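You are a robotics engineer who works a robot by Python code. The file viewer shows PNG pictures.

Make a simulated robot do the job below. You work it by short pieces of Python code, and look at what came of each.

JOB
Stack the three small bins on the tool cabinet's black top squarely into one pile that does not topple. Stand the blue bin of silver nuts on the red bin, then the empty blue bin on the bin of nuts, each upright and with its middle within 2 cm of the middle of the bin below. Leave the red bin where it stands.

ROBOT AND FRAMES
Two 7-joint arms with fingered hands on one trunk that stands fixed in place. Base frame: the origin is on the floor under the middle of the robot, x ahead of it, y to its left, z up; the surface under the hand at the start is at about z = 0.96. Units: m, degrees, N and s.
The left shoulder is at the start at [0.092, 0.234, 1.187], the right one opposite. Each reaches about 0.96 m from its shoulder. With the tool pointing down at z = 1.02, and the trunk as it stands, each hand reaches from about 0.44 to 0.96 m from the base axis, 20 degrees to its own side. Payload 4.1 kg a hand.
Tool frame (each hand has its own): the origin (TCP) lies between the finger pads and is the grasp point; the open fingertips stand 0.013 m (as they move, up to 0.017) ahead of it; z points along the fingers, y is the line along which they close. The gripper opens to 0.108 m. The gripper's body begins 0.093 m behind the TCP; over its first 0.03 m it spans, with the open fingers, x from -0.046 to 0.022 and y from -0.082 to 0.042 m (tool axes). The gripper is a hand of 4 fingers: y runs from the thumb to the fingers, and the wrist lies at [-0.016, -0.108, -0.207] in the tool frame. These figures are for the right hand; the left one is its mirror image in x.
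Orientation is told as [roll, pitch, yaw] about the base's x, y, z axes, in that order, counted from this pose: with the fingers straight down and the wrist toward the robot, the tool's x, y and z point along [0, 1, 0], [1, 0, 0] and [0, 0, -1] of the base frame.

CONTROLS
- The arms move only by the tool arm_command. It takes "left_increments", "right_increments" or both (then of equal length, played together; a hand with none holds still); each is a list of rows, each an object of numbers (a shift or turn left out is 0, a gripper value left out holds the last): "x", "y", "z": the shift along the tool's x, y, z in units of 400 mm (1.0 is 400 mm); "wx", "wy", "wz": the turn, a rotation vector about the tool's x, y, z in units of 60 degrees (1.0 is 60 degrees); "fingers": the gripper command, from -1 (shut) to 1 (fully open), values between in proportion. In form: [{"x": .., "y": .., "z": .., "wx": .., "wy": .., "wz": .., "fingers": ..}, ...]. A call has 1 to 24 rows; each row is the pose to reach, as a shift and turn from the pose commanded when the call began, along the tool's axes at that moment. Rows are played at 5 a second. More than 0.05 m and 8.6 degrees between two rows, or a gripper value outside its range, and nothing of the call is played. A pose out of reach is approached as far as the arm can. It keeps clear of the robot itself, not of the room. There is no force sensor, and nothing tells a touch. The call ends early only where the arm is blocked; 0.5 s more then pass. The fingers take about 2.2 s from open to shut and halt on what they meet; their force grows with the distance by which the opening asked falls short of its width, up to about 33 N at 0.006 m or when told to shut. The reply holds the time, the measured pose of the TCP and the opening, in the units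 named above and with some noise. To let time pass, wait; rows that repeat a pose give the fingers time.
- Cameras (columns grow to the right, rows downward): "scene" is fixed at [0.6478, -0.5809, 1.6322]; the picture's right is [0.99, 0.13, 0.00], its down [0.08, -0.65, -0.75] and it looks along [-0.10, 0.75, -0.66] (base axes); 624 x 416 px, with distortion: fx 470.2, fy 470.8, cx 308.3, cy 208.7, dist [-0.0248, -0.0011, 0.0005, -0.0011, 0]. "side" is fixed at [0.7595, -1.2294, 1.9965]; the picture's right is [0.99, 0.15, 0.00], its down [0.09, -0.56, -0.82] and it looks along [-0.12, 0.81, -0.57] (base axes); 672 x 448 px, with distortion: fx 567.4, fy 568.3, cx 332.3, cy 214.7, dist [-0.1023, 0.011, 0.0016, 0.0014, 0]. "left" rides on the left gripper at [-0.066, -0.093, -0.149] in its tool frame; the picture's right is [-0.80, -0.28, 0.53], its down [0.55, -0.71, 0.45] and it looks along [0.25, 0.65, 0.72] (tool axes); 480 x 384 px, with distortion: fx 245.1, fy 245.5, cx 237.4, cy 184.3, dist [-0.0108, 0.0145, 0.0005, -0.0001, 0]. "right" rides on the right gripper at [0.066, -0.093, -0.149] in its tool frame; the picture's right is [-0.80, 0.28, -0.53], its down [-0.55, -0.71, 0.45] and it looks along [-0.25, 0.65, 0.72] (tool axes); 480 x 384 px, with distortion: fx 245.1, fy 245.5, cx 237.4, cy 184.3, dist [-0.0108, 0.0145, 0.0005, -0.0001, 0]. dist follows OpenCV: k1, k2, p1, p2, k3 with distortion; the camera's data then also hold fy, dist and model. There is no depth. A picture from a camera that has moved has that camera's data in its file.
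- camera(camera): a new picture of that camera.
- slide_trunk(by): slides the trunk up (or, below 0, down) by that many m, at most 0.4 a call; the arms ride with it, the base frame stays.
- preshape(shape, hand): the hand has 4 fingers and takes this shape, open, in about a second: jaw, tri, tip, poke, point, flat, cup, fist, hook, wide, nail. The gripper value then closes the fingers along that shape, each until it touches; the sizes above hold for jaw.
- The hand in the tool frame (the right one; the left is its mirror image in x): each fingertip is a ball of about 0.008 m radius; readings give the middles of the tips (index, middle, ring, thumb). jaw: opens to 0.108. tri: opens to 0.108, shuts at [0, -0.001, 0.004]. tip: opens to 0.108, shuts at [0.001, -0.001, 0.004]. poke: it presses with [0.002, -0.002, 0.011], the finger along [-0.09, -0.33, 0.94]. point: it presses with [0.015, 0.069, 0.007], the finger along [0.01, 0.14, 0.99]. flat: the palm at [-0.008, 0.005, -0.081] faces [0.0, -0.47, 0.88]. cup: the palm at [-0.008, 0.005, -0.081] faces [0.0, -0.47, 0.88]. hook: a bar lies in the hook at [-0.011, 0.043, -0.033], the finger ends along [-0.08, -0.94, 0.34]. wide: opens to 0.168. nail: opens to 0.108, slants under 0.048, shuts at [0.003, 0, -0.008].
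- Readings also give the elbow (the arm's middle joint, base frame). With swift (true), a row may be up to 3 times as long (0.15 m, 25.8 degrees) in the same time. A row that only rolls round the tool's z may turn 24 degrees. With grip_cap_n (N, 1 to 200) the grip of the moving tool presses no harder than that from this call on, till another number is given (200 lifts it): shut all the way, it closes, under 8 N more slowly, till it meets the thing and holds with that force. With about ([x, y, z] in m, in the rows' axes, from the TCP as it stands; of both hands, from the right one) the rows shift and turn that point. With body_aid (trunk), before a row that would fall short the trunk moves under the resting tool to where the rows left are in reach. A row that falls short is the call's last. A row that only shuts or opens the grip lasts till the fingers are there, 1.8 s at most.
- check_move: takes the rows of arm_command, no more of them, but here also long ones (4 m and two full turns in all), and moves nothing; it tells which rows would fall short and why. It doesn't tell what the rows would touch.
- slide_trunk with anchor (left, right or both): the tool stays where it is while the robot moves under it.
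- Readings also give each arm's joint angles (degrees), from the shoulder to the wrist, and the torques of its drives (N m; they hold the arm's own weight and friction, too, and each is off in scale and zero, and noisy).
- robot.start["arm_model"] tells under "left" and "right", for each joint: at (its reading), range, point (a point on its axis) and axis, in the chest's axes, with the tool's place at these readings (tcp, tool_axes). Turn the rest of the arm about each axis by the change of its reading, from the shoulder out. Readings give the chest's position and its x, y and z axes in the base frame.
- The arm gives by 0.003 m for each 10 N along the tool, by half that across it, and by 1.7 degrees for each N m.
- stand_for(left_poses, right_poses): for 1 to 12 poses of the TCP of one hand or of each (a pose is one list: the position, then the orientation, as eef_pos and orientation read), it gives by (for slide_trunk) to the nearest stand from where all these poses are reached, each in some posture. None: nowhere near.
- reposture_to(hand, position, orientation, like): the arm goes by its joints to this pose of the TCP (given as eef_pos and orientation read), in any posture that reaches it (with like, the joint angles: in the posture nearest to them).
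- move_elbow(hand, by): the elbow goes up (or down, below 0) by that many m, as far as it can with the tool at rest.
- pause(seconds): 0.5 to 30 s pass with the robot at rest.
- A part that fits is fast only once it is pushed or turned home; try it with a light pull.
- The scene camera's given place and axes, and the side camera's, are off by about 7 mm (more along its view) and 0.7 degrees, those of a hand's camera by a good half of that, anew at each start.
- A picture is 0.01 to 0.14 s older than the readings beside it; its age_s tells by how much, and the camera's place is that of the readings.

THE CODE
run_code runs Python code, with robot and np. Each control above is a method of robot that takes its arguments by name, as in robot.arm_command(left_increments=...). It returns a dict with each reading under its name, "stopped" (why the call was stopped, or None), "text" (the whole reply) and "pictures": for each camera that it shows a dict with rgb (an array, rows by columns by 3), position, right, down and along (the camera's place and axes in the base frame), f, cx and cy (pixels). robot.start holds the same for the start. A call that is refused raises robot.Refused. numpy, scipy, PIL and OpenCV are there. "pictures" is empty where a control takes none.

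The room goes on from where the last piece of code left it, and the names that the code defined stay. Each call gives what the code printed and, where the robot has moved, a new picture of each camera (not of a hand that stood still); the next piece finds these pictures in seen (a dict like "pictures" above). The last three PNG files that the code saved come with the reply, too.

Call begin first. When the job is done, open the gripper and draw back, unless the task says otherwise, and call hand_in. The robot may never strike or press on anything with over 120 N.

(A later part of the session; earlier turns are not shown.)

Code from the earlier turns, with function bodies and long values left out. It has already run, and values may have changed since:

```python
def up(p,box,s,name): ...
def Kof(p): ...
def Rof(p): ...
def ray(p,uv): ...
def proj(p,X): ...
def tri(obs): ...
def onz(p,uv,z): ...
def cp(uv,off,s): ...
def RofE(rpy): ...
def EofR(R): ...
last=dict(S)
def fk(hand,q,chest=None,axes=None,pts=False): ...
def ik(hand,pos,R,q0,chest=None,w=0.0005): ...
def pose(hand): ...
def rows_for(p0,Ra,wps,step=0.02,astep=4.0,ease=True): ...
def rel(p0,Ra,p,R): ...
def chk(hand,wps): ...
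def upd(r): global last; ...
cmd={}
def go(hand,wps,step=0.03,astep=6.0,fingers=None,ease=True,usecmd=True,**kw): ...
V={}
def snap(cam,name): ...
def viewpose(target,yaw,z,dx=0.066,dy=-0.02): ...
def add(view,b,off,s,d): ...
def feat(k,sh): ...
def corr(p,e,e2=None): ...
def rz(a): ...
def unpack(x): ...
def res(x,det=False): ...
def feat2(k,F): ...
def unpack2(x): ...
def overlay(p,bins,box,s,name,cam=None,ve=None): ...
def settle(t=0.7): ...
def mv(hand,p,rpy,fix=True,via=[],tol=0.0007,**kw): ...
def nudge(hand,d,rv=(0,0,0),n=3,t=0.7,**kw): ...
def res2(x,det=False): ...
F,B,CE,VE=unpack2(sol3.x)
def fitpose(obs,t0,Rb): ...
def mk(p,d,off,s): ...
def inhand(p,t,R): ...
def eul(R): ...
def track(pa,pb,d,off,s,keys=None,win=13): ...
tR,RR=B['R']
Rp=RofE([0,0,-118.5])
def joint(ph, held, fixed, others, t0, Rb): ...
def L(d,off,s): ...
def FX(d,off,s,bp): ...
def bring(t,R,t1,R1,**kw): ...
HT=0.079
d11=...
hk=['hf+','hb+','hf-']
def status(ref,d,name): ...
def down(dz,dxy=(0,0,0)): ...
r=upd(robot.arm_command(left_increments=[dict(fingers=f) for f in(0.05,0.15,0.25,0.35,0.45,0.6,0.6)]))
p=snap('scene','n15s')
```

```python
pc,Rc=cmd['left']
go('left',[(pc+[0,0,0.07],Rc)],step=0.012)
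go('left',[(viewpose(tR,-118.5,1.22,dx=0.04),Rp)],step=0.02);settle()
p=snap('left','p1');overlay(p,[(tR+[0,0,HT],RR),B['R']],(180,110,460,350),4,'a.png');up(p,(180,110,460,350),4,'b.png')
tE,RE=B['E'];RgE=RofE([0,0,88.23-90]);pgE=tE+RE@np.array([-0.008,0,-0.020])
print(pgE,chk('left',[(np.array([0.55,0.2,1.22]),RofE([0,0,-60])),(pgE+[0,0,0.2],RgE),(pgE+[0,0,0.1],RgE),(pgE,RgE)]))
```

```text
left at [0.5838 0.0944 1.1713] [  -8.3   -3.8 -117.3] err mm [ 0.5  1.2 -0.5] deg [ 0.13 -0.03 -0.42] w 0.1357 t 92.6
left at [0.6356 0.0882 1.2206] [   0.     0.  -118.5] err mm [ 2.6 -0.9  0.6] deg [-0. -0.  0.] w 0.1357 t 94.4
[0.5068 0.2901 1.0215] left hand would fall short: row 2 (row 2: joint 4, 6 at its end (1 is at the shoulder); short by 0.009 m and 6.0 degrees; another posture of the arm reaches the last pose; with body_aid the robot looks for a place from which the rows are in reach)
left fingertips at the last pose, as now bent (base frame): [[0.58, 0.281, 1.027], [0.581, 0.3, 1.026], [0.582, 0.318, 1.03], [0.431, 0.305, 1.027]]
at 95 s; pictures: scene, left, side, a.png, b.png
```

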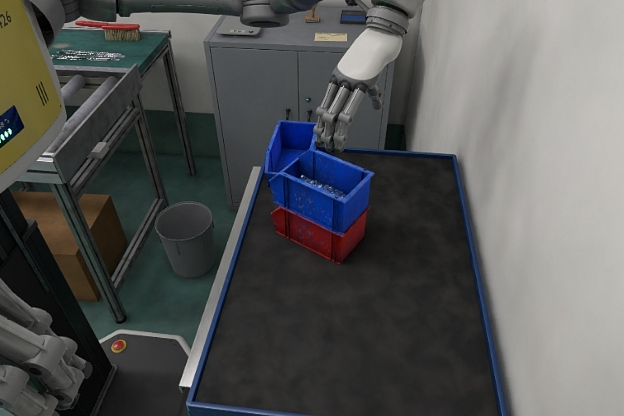

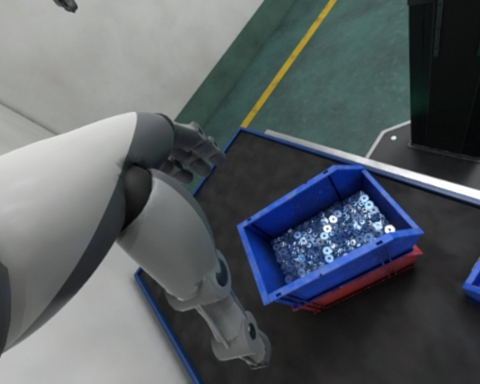

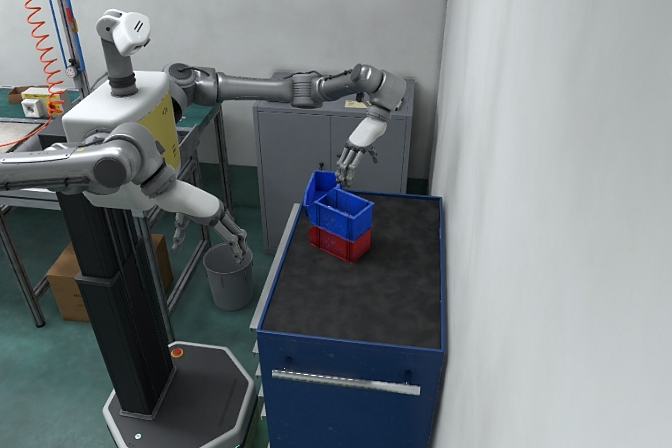

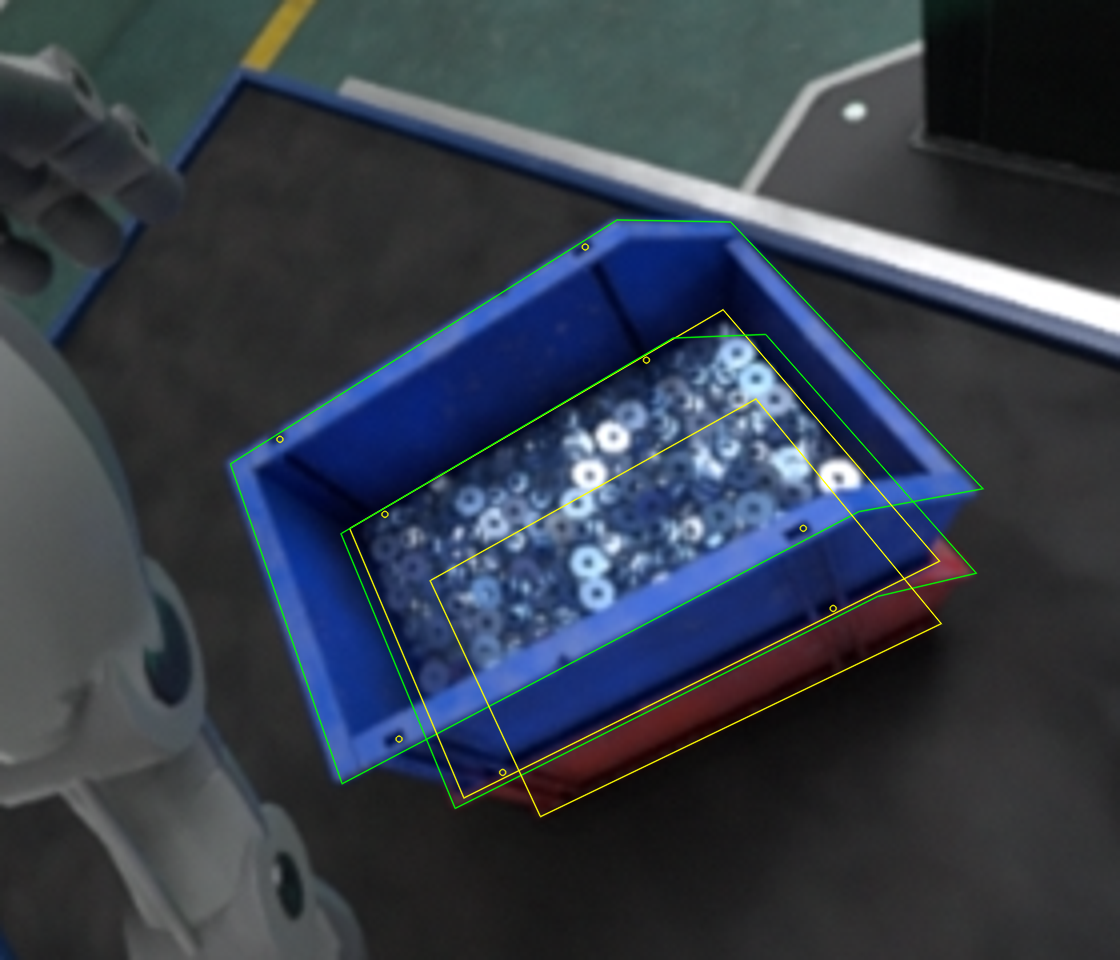

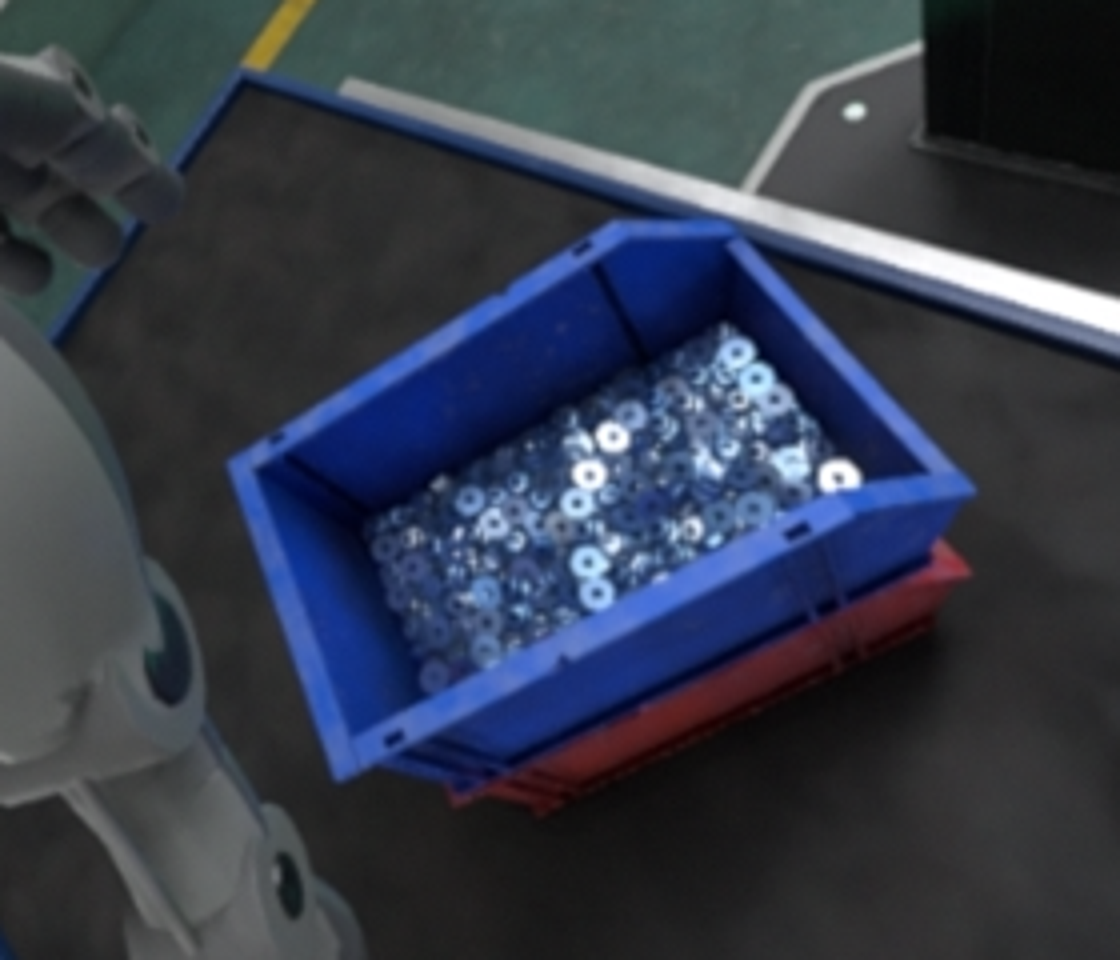

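```python
dp1={'hf+':(797,530),'hb+':(394,738),'hf-':(581,248),'hb-':(277,438),'A+':(336,783),'A-':(226,464),'E+':(978,491),'C-':(613,221)}
dp1r={'A+':(450,809),'E+':(972,574),'H+':(536,819),'G+':(936,626)}
p=snap('scene','p1s');up(p,(250,130,400,280),7,'b.png')
t,R,e,ve=joint(V['p1'],L(dp1,(180,110),4),FX(dp1r,(180,110),4,B['R']),[],tR+[0,0,.08],RR);print(RR.T@(t-tR),eul(RR.T@R),e,ve[:3]*1000)
W=[(np.array([0.61,0.2,1.22]),RofE([0,0,-65])),(np.array([0.58,0.30,1.20]),RofE([0,0,-20])),(np.array([0.53,0.295,1.13]),RgE),(pgE+[0,0,0.06],RgE),(pgE,RgE)]
print(chk('left',W))
print(chk('left',W+[(pgE+[0,0,0.06],RgE),(np.array([0.57,0.31,1.15]),RgE),(np.array([0.60,0.31,1.23]),RofE([0,0,-20])),(np.array([0.6,0.2,1.23]),RofE([0,0,-70])),(np.array([0.584,0.092,1.23]),Rp),(np.array([0.584,0.092,1.18]),Rp)]))
```

```text
[-0.0002 -0.0004  0.0785] [-0.1003  0.0854 -0.2336] 0.35637834387322764 [-0.8235  0.4783 -0.3965]
every row is in reach
left fingertips at the last pose, as now bent (base frame): [[0.58, 0.281, 1.027], [0.581, 0.3, 1.026], [0.582, 0.318, 1.03], [0.431, 0.305, 1.027]]
every row is in reach
left fingertips at the last pose, as now bent (base frame): [[0.538, 0.033, 1.185], [0.555, 0.024, 1.184], [0.571, 0.015, 1.188], [0.626, 0.156, 1.186]]
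at 95 s; pictures: scene, side, b.png
```

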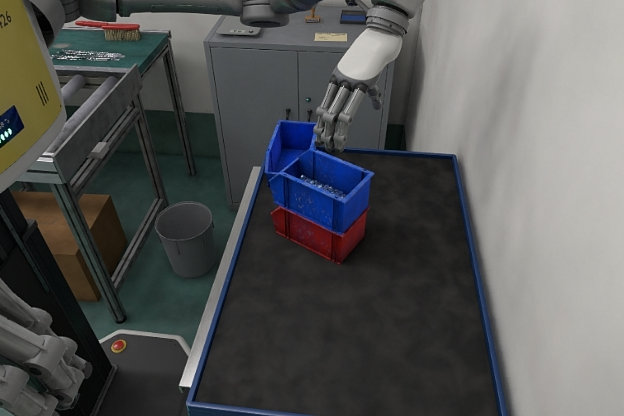

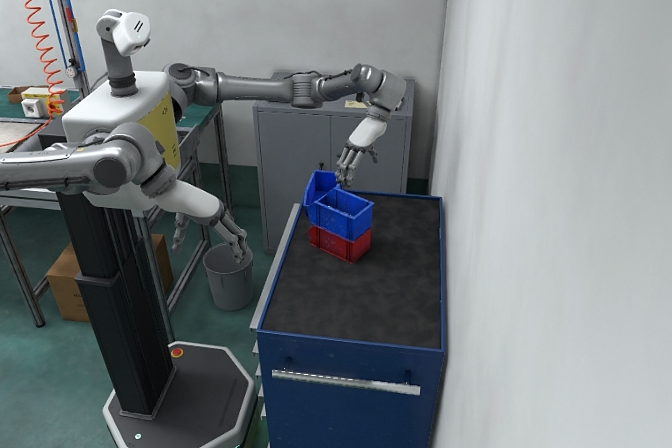

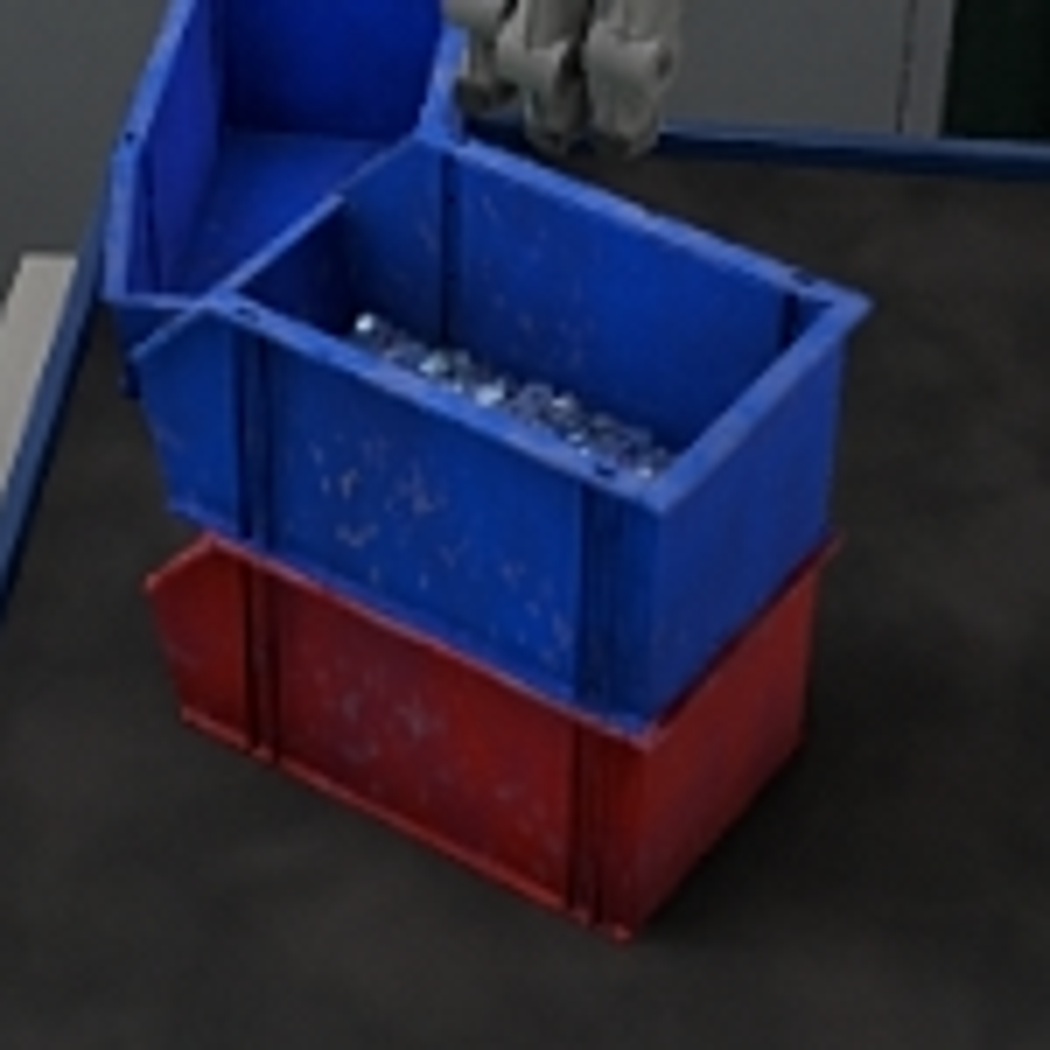

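```python
tN2,RN2=t,R
go('left',W[:4],step=0.03,astep=6);settle()
p=snap('left','e2');overlay(p,[B['E']],(160,100,480,384),3,'a.png')
print(last['left_joint angles'],last['left_elbow'],last['left_eef_pos'],last['left_orientation'])
```

```text
left at [0.5067 0.292  1.0833] [ 0.3  0.  -2.1] err mm [-0.1  1.9  1.8] deg [ 0.3  -0.01 -0.33] w 0.1357 t 103.1
[22.5, 69.5, -38.5, 141.9, 32.6, -79.6, 67.2] [0.1967, 0.5826, 1.2424] [0.5066, 0.2921, 1.0836] [0.3, 0.0, -2.0]
at 104 s; pictures: scene, left, side, a.png
```

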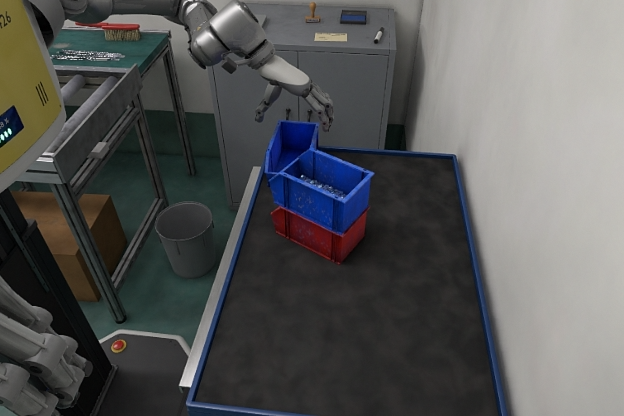

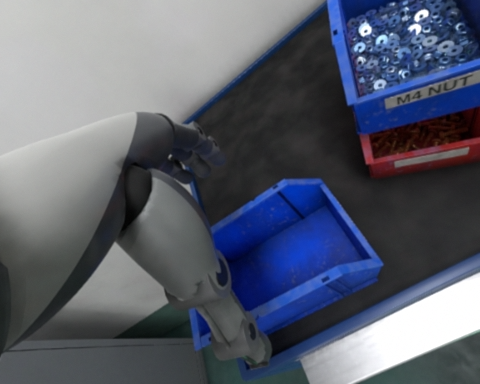

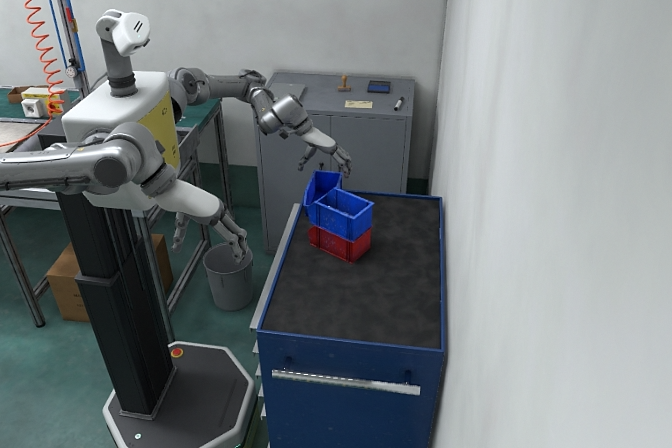

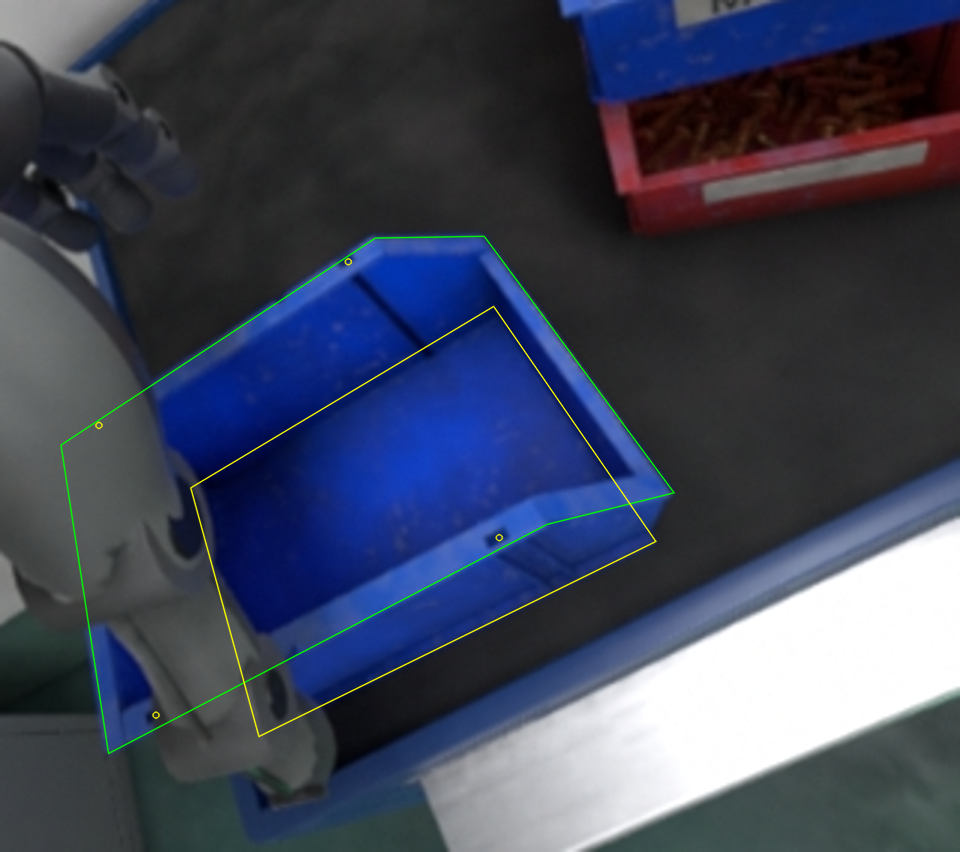

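```python
go('left',[(pgE+[0,-0.001,-0.0005],RofE([-0.3,0,-1.5]))],step=0.012);settle()
p=snap('left','e3');overlay(p,[B['E']],(120,120,400,384),4,'a.png')
r=upd(robot.arm_command(left_increments=[dict(fingers=0.35)]*2))
r=upd(robot.arm_command(left_increments=[dict(fingers=-1)]*4,grip_cap_n=5));print(r['left_grip_width'],r['left_fingertips'])
r=upd(robot.arm_command(left_increments=[dict(fingers=-1)]*4,grip_cap_n=16));print(r['left_grip_width'],r['left_fingertips'],r['left_eef_pos'])
p=snap('left','e4');overlay(p,[B['E']],(120,120,400,384),4,'b.png')
```

```text
left at [0.509  0.291  1.0242] [-0.2  0.  -1.7] err mm [2.2 1.9 3.2] deg [ 0.1 -0.  -0.2] w 0.1357 t 106.3
0.1216 [[-0.009, 0.0555, 0.0037], [0.0103, 0.0571, 0.0051], [0.0276, 0.0534, -0.0001], [0.0082, -0.0613, 0.0017]]
0.1027 [[-0.0083, 0.0547, 0.006], [0.0102, 0.0544, 0.0035], [0.0268, 0.0515, 0.0007], [0.0073, -0.0592, 0.0022]] [0.5088, 0.2902, 1.0245]
at 111 s; pictures: scene, left, side, a.png, b.png
```

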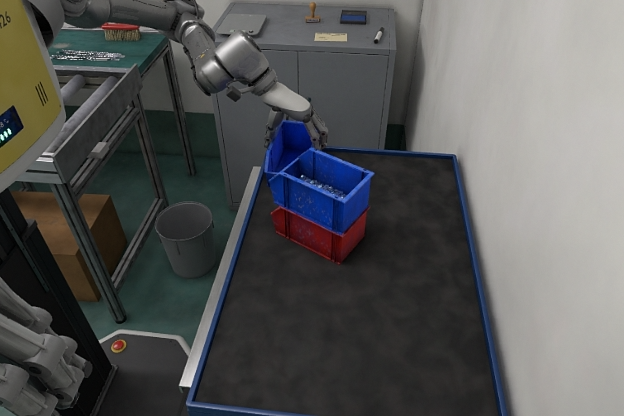

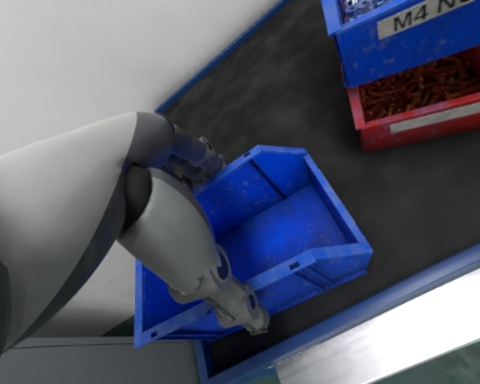

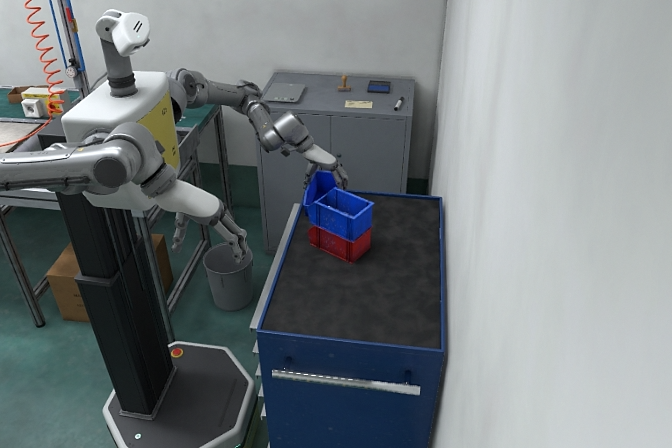

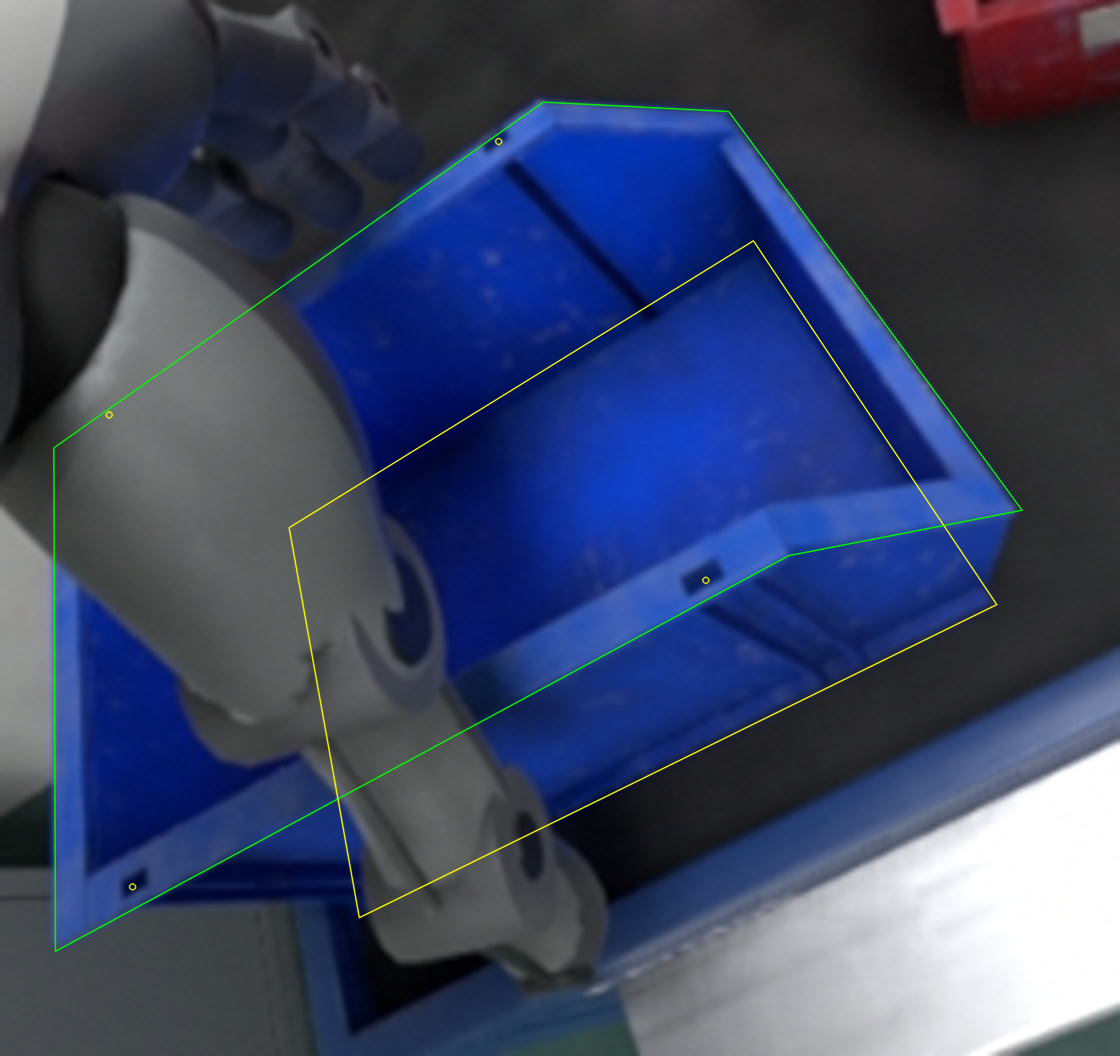

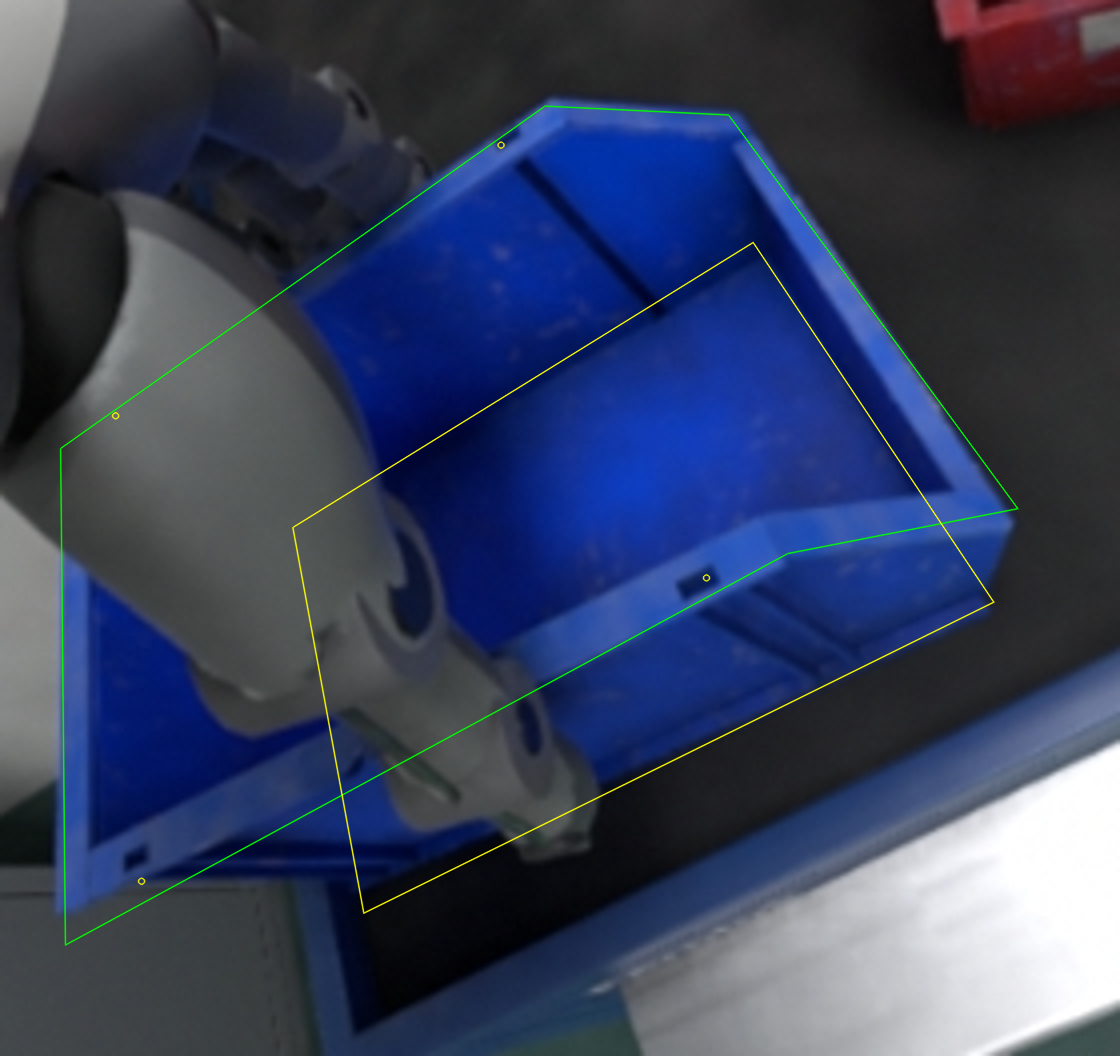

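```python
r=upd(robot.arm_command(left_increments=[dict(fingers=-1)]*5,grip_cap_n=24));print(r['left_grip_width'],r['left_fingertips'],r['left_eef_pos'])
p=snap('left','e5')
pc,Rc=cmd['left'];go('left',[(pc+[0,0,0.03],Rc)],step=0.006);settle()
p=snap('left','e6');up(p,(120,120,400,384),4,'a.png');print(last['left_fingertips'])
de={'hf+':(698,583),'hb+':(136,858),'hf-':(511,137),'E+':(1014,521)}
print(track(V['e4'],V['e5'],de,(120,120),4));print(track(V['e4'],V['e6'],de,(120,120),4))
```

```text
0.1015 [[-0.0093, 0.0534, 0.0044], [0.0103, 0.0508, 0.0058], [0.0266, 0.0509, 0.001], [0.0074, -0.058, 0.003]] [0.5086, 0.2902, 1.0247]
left at [0.5097 0.2925 1.0523] [-0.3  0.  -1.7] err mm [2.9 3.4 1.3] deg [ 0.   0.  -0.2] w 0.1015 t 114.7
[[-0.0096, 0.0516, 0.0054], [0.0095, 0.0504, 0.005], [0.0266, 0.0509, 0.001], [0.0072, -0.0564, 0.0029]]
{'hf+': ([0.25, -0.12], 1.0), 'hb+': ([0.5, -0.62], 0.98), 'hf-': ([0.25, 0.12], 1.0), 'E+': ([0.0, 0.0], 1.0)}
{'hf+': ([0.88, 0.5], 0.99), 'hb+': ([-0.5, -0.88], 0.97), 'hf-': ([1.62, 0.62], 1.0), 'E+': ([0.12, 1.5], 1.0)}
at 115 s; pictures: scene, left, side, a.png
```

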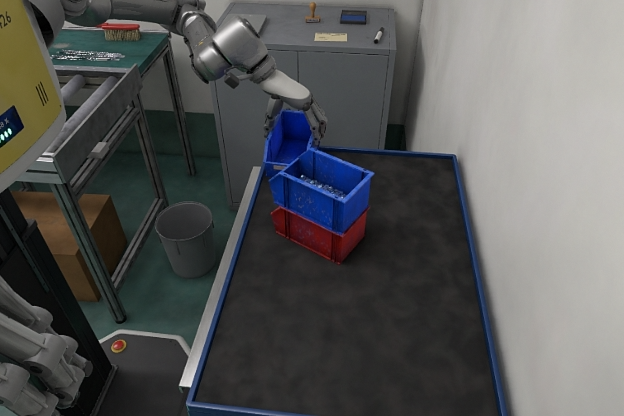

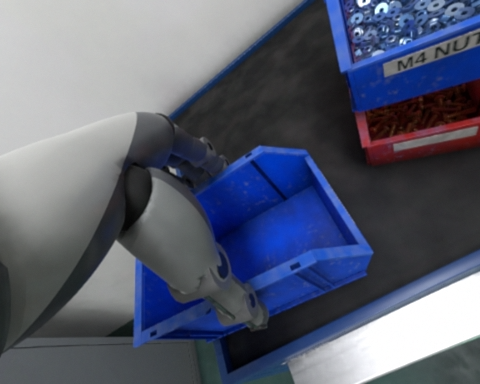

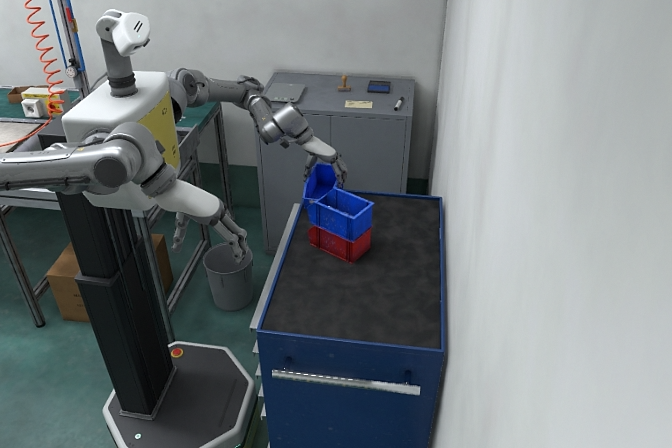

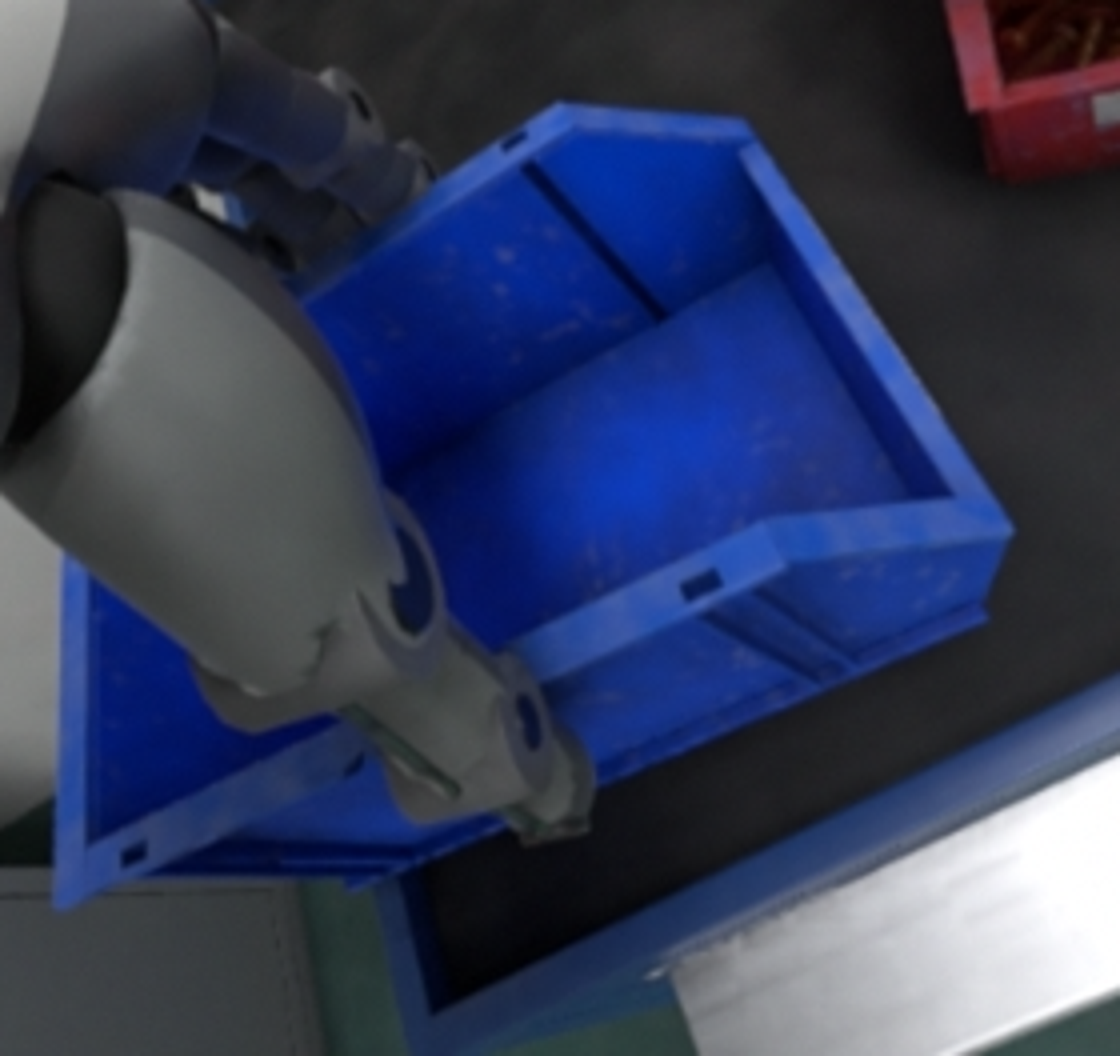

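```python
W2=[(np.array([0.52,0.31,1.10]),RgE),(np.array([0.57,0.33,1.16]),RofE([0,0,-8])),(np.array([0.60,0.33,1.235]),RofE([0,0,-25]))]
W3=[(np.array([0.6,0.21,1.235]),RofE([0,0,-72])),(np.array([0.583,0.094,1.235]),Rp)]
c=chk('left',W2+W3);print(c)
if c.startswith('every'):
    go('left',W2,step=0.02,astep=5);settle()
    p=snap('left','e7');print(track(V['e4'],V['e7'],de,(120,120),4),last['left_fingertips'],last['left_joint angles'])
```

```text
every row is in reach
left fingertips at the last pose, as now bent (base frame): [[0.549, 0.05, 1.229], [0.566, 0.043, 1.229], [0.582, 0.034, 1.233], [0.615, 0.139, 1.231]]
left at [0.6021 0.33   1.2364] [  0.3  -0.1 -25.3] err mm [2.1 0.  1.4] deg [ 0.23 -0.22 -0.3 ] w 0.1025 t 119.7
{'hf+': ([0.75, 0.88], 1.0), 'hb+': ([0.25, -0.5], 0.94), 'hf-': ([1.75, 0.5], 0.65), 'E+': ([0.0, 1.0], 1.0)} [[-0.0096, 0.0516, 0.0054], [0.0086, 0.0511, 0.0062], [0.0265, 0.0516, 0.0017], [0.0072, -0.0564, 0.0029]] [43.1, 77.8, -28.1, 123.6, 75.4, -70.5, 28.8]
at 120 s; pictures: scene, left, side
```

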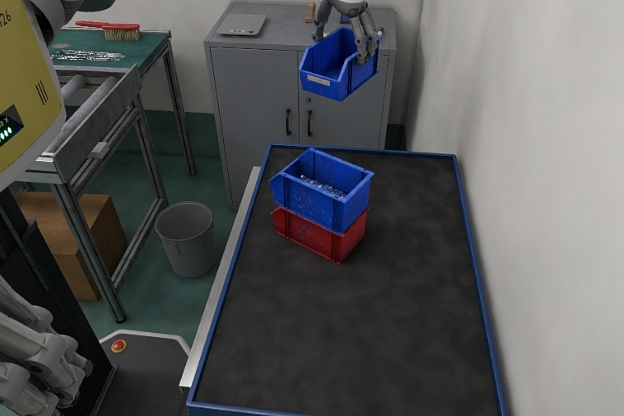

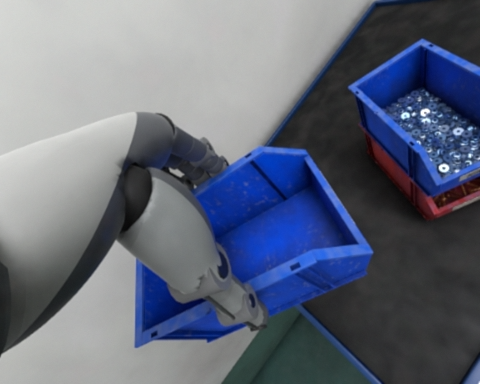

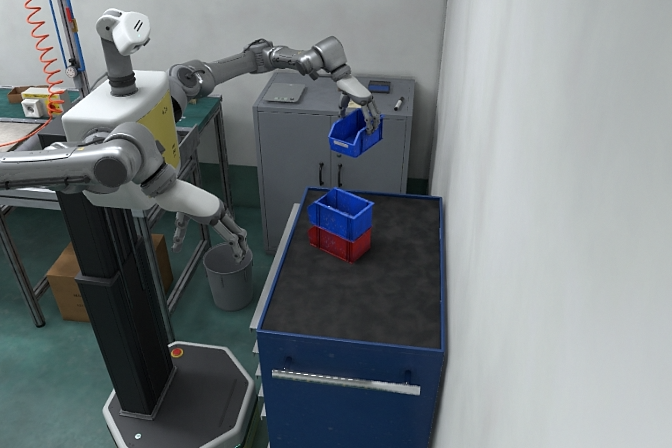

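```python
go('left',W3,step=0.02,astep=5);settle()
p=snap('left','e8');print(track(V['e4'],V['e8'],de,(120,120),4),last['left_fingertips'],last['left_joint angles'])
overlay(p,[(tN2,RN2)],(120,120,400,384),4,'a.png')
p=snap('scene','e8s');up(p,(250,60,400,230),6,'b.png')
```

```text
left at [0.5851 0.0935 1.2363] [  -0.2    0.  -118.6] err mm [ 2.1 -0.5  1.3] deg [ 0.1   0.18 -0.1 ] w 0.1022 t 127.5
{'hf+': ([1.25, 1.12], 0.95), 'hb+': ([-0.75, -1.12], 0.97), 'hf-': ([2.5, 0.5], 0.89), 'E+': ([-1.75, -0.62], 0.87)} [[-0.0096, 0.0516, 0.0054], [0.0086, 0.0511, 0.0062], [0.026, 0.0518, 0.001], [0.0072, -0.0564, 0.0029]] [67.8, 43.4, -36.9, 99.1, 112.3, -95.1, -47.2]
at 128 s; pictures: scene, left, side, a.png, b.png
```

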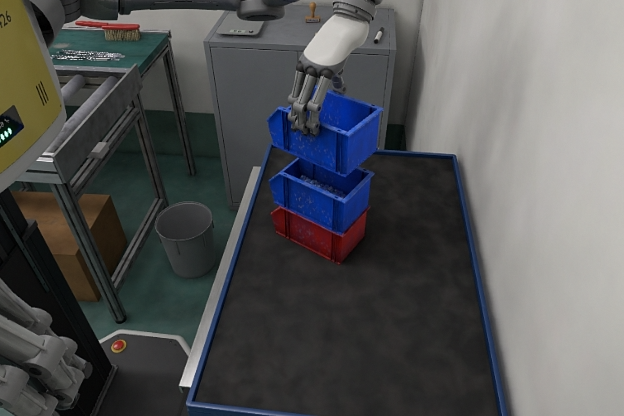

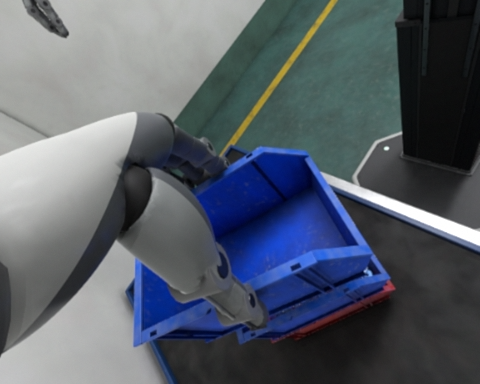

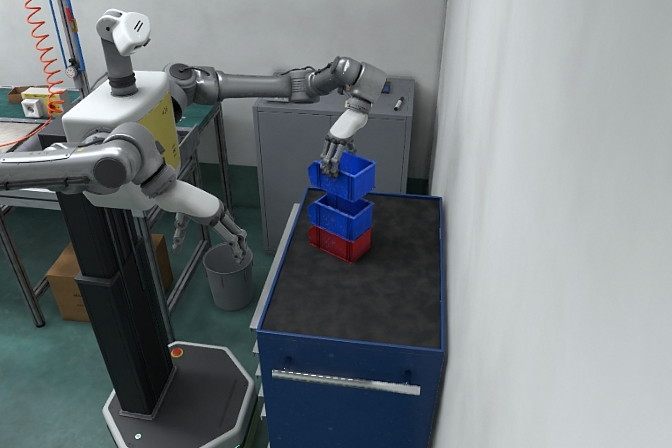

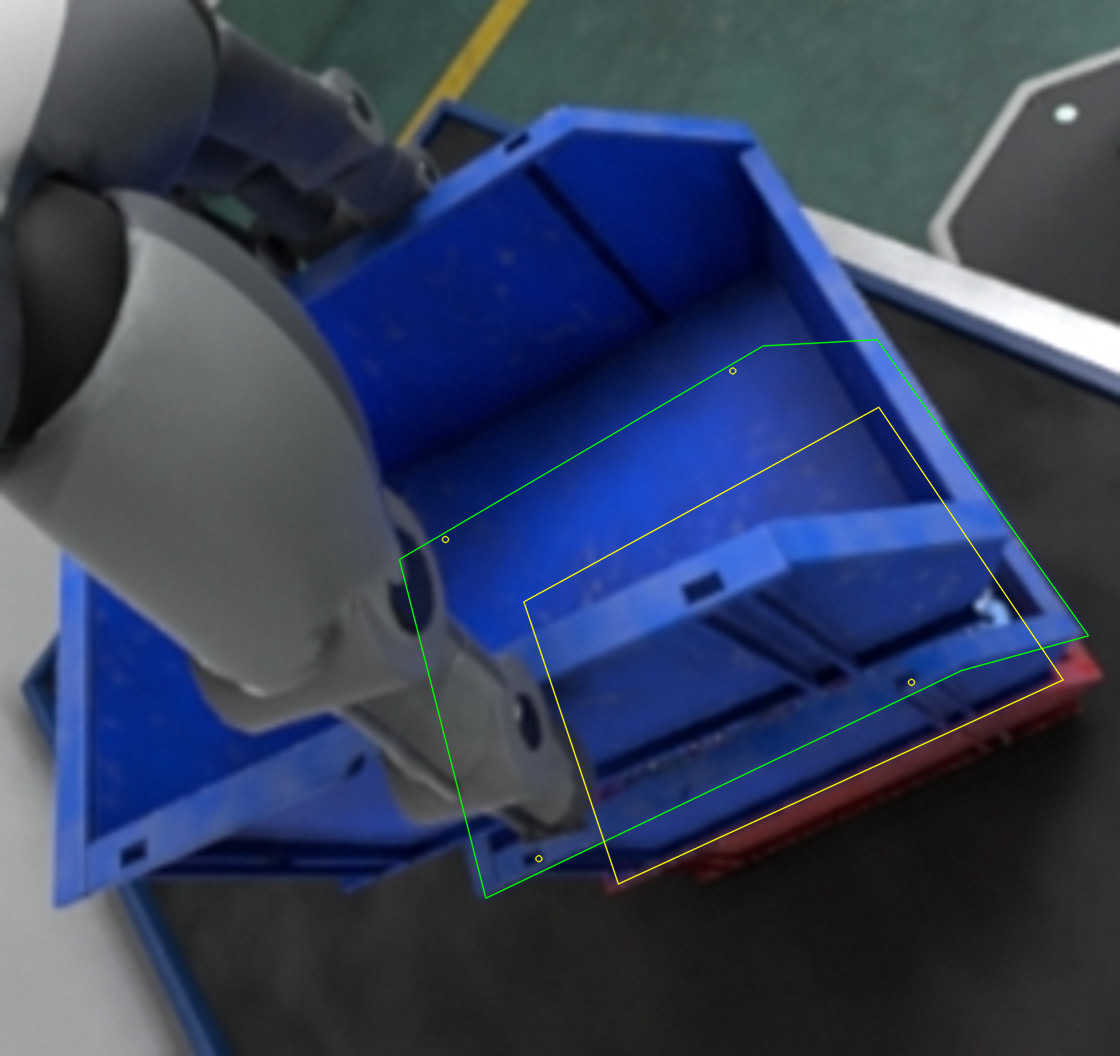

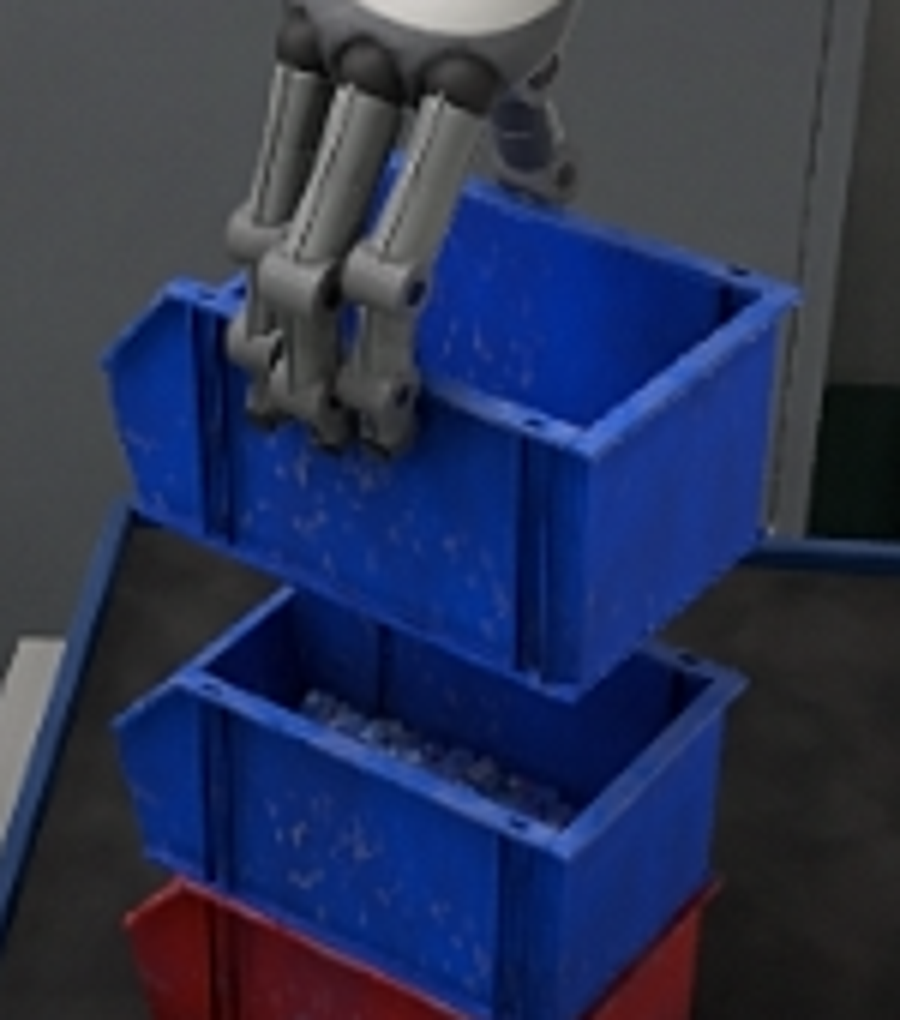

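```python
d8={'hf+':(703,587),'hb+':(133,854),'hf-':(517,143),'A+':(54,910),'E+':(1011,531),'E-':(750,124),'C-':(562,105),'H+':(344,893)}
d8n={'hb+':(532,859),'hf+':(904,682),'A+':(479,899),'E+':(1083,636)}
d8r={'E+':(1104,678),'A+':(608,893),'H+':(702,884)}
d8s={'hb-':(533,422),'hb+':(739,271),'hf-':(206,296),'A-':(589,457),'A+':(805,294),'H-':(571,701),'H+':(768,530),'E-':(101,362)}
t,R,e,ve=joint(V['e8'],L(d8,(120,120),4),FX(d8n,(120,120),4,(tN2,RN2))+FX(d8r,(120,120),4,B['R']),mk(V['e8s'],d8s,(250,60),6),tN2+[0,0,.13],RR)
print(RR.T@(t-tN2),eul(RR.T@R),e,ve[:3]*1000)
tT=np.r_[tN2[:2],tN2[2]+0.0785];RT=rz(-28.6)
if e<1.5:
    bring(t,R,tT+[0,0,0.012],RT,step=0.008,astep=2);settle()
    p=snap('left','e9');print(track(V['e8'],V['e9'],d8,(120,120),4,hk),last['left_fingertips'])
    overlay(p,[(tN2,RN2)],(120,120,400,384),4,'a.png')
    p=snap('scene','e9s');overlay(p,[(tT+[0,0,0.012],RT)],(250,80,400,250),6,'b.png')
```

```text
[0.0021 0.0016 0.1307] [ 0.2053 -1.2112 -2.6035] 0.8333968314359217 [-0.8529  0.8105 -1.1829]
left at [0.5828 0.095  1.1954] [  -1.2   -0.2 -116.1] err mm [2.9 1.6 0.4] deg [-0.05  0.   -0.08] w 0.1023 t 131.1
{'hf+': ([-0.12, -0.25], 1.0), 'hb+': ([0.12, -0.12], 1.0), 'hf-': ([-0.38, 0.12], 0.94)} [[-0.0096, 0.0516, 0.0054], [0.0086, 0.0511, 0.0062], [0.0271, 0.0513, 0.0008], [0.0072, -0.0564, 0.0029]]
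at 132 s; pictures: scene, left, side, a.png, b.png
```

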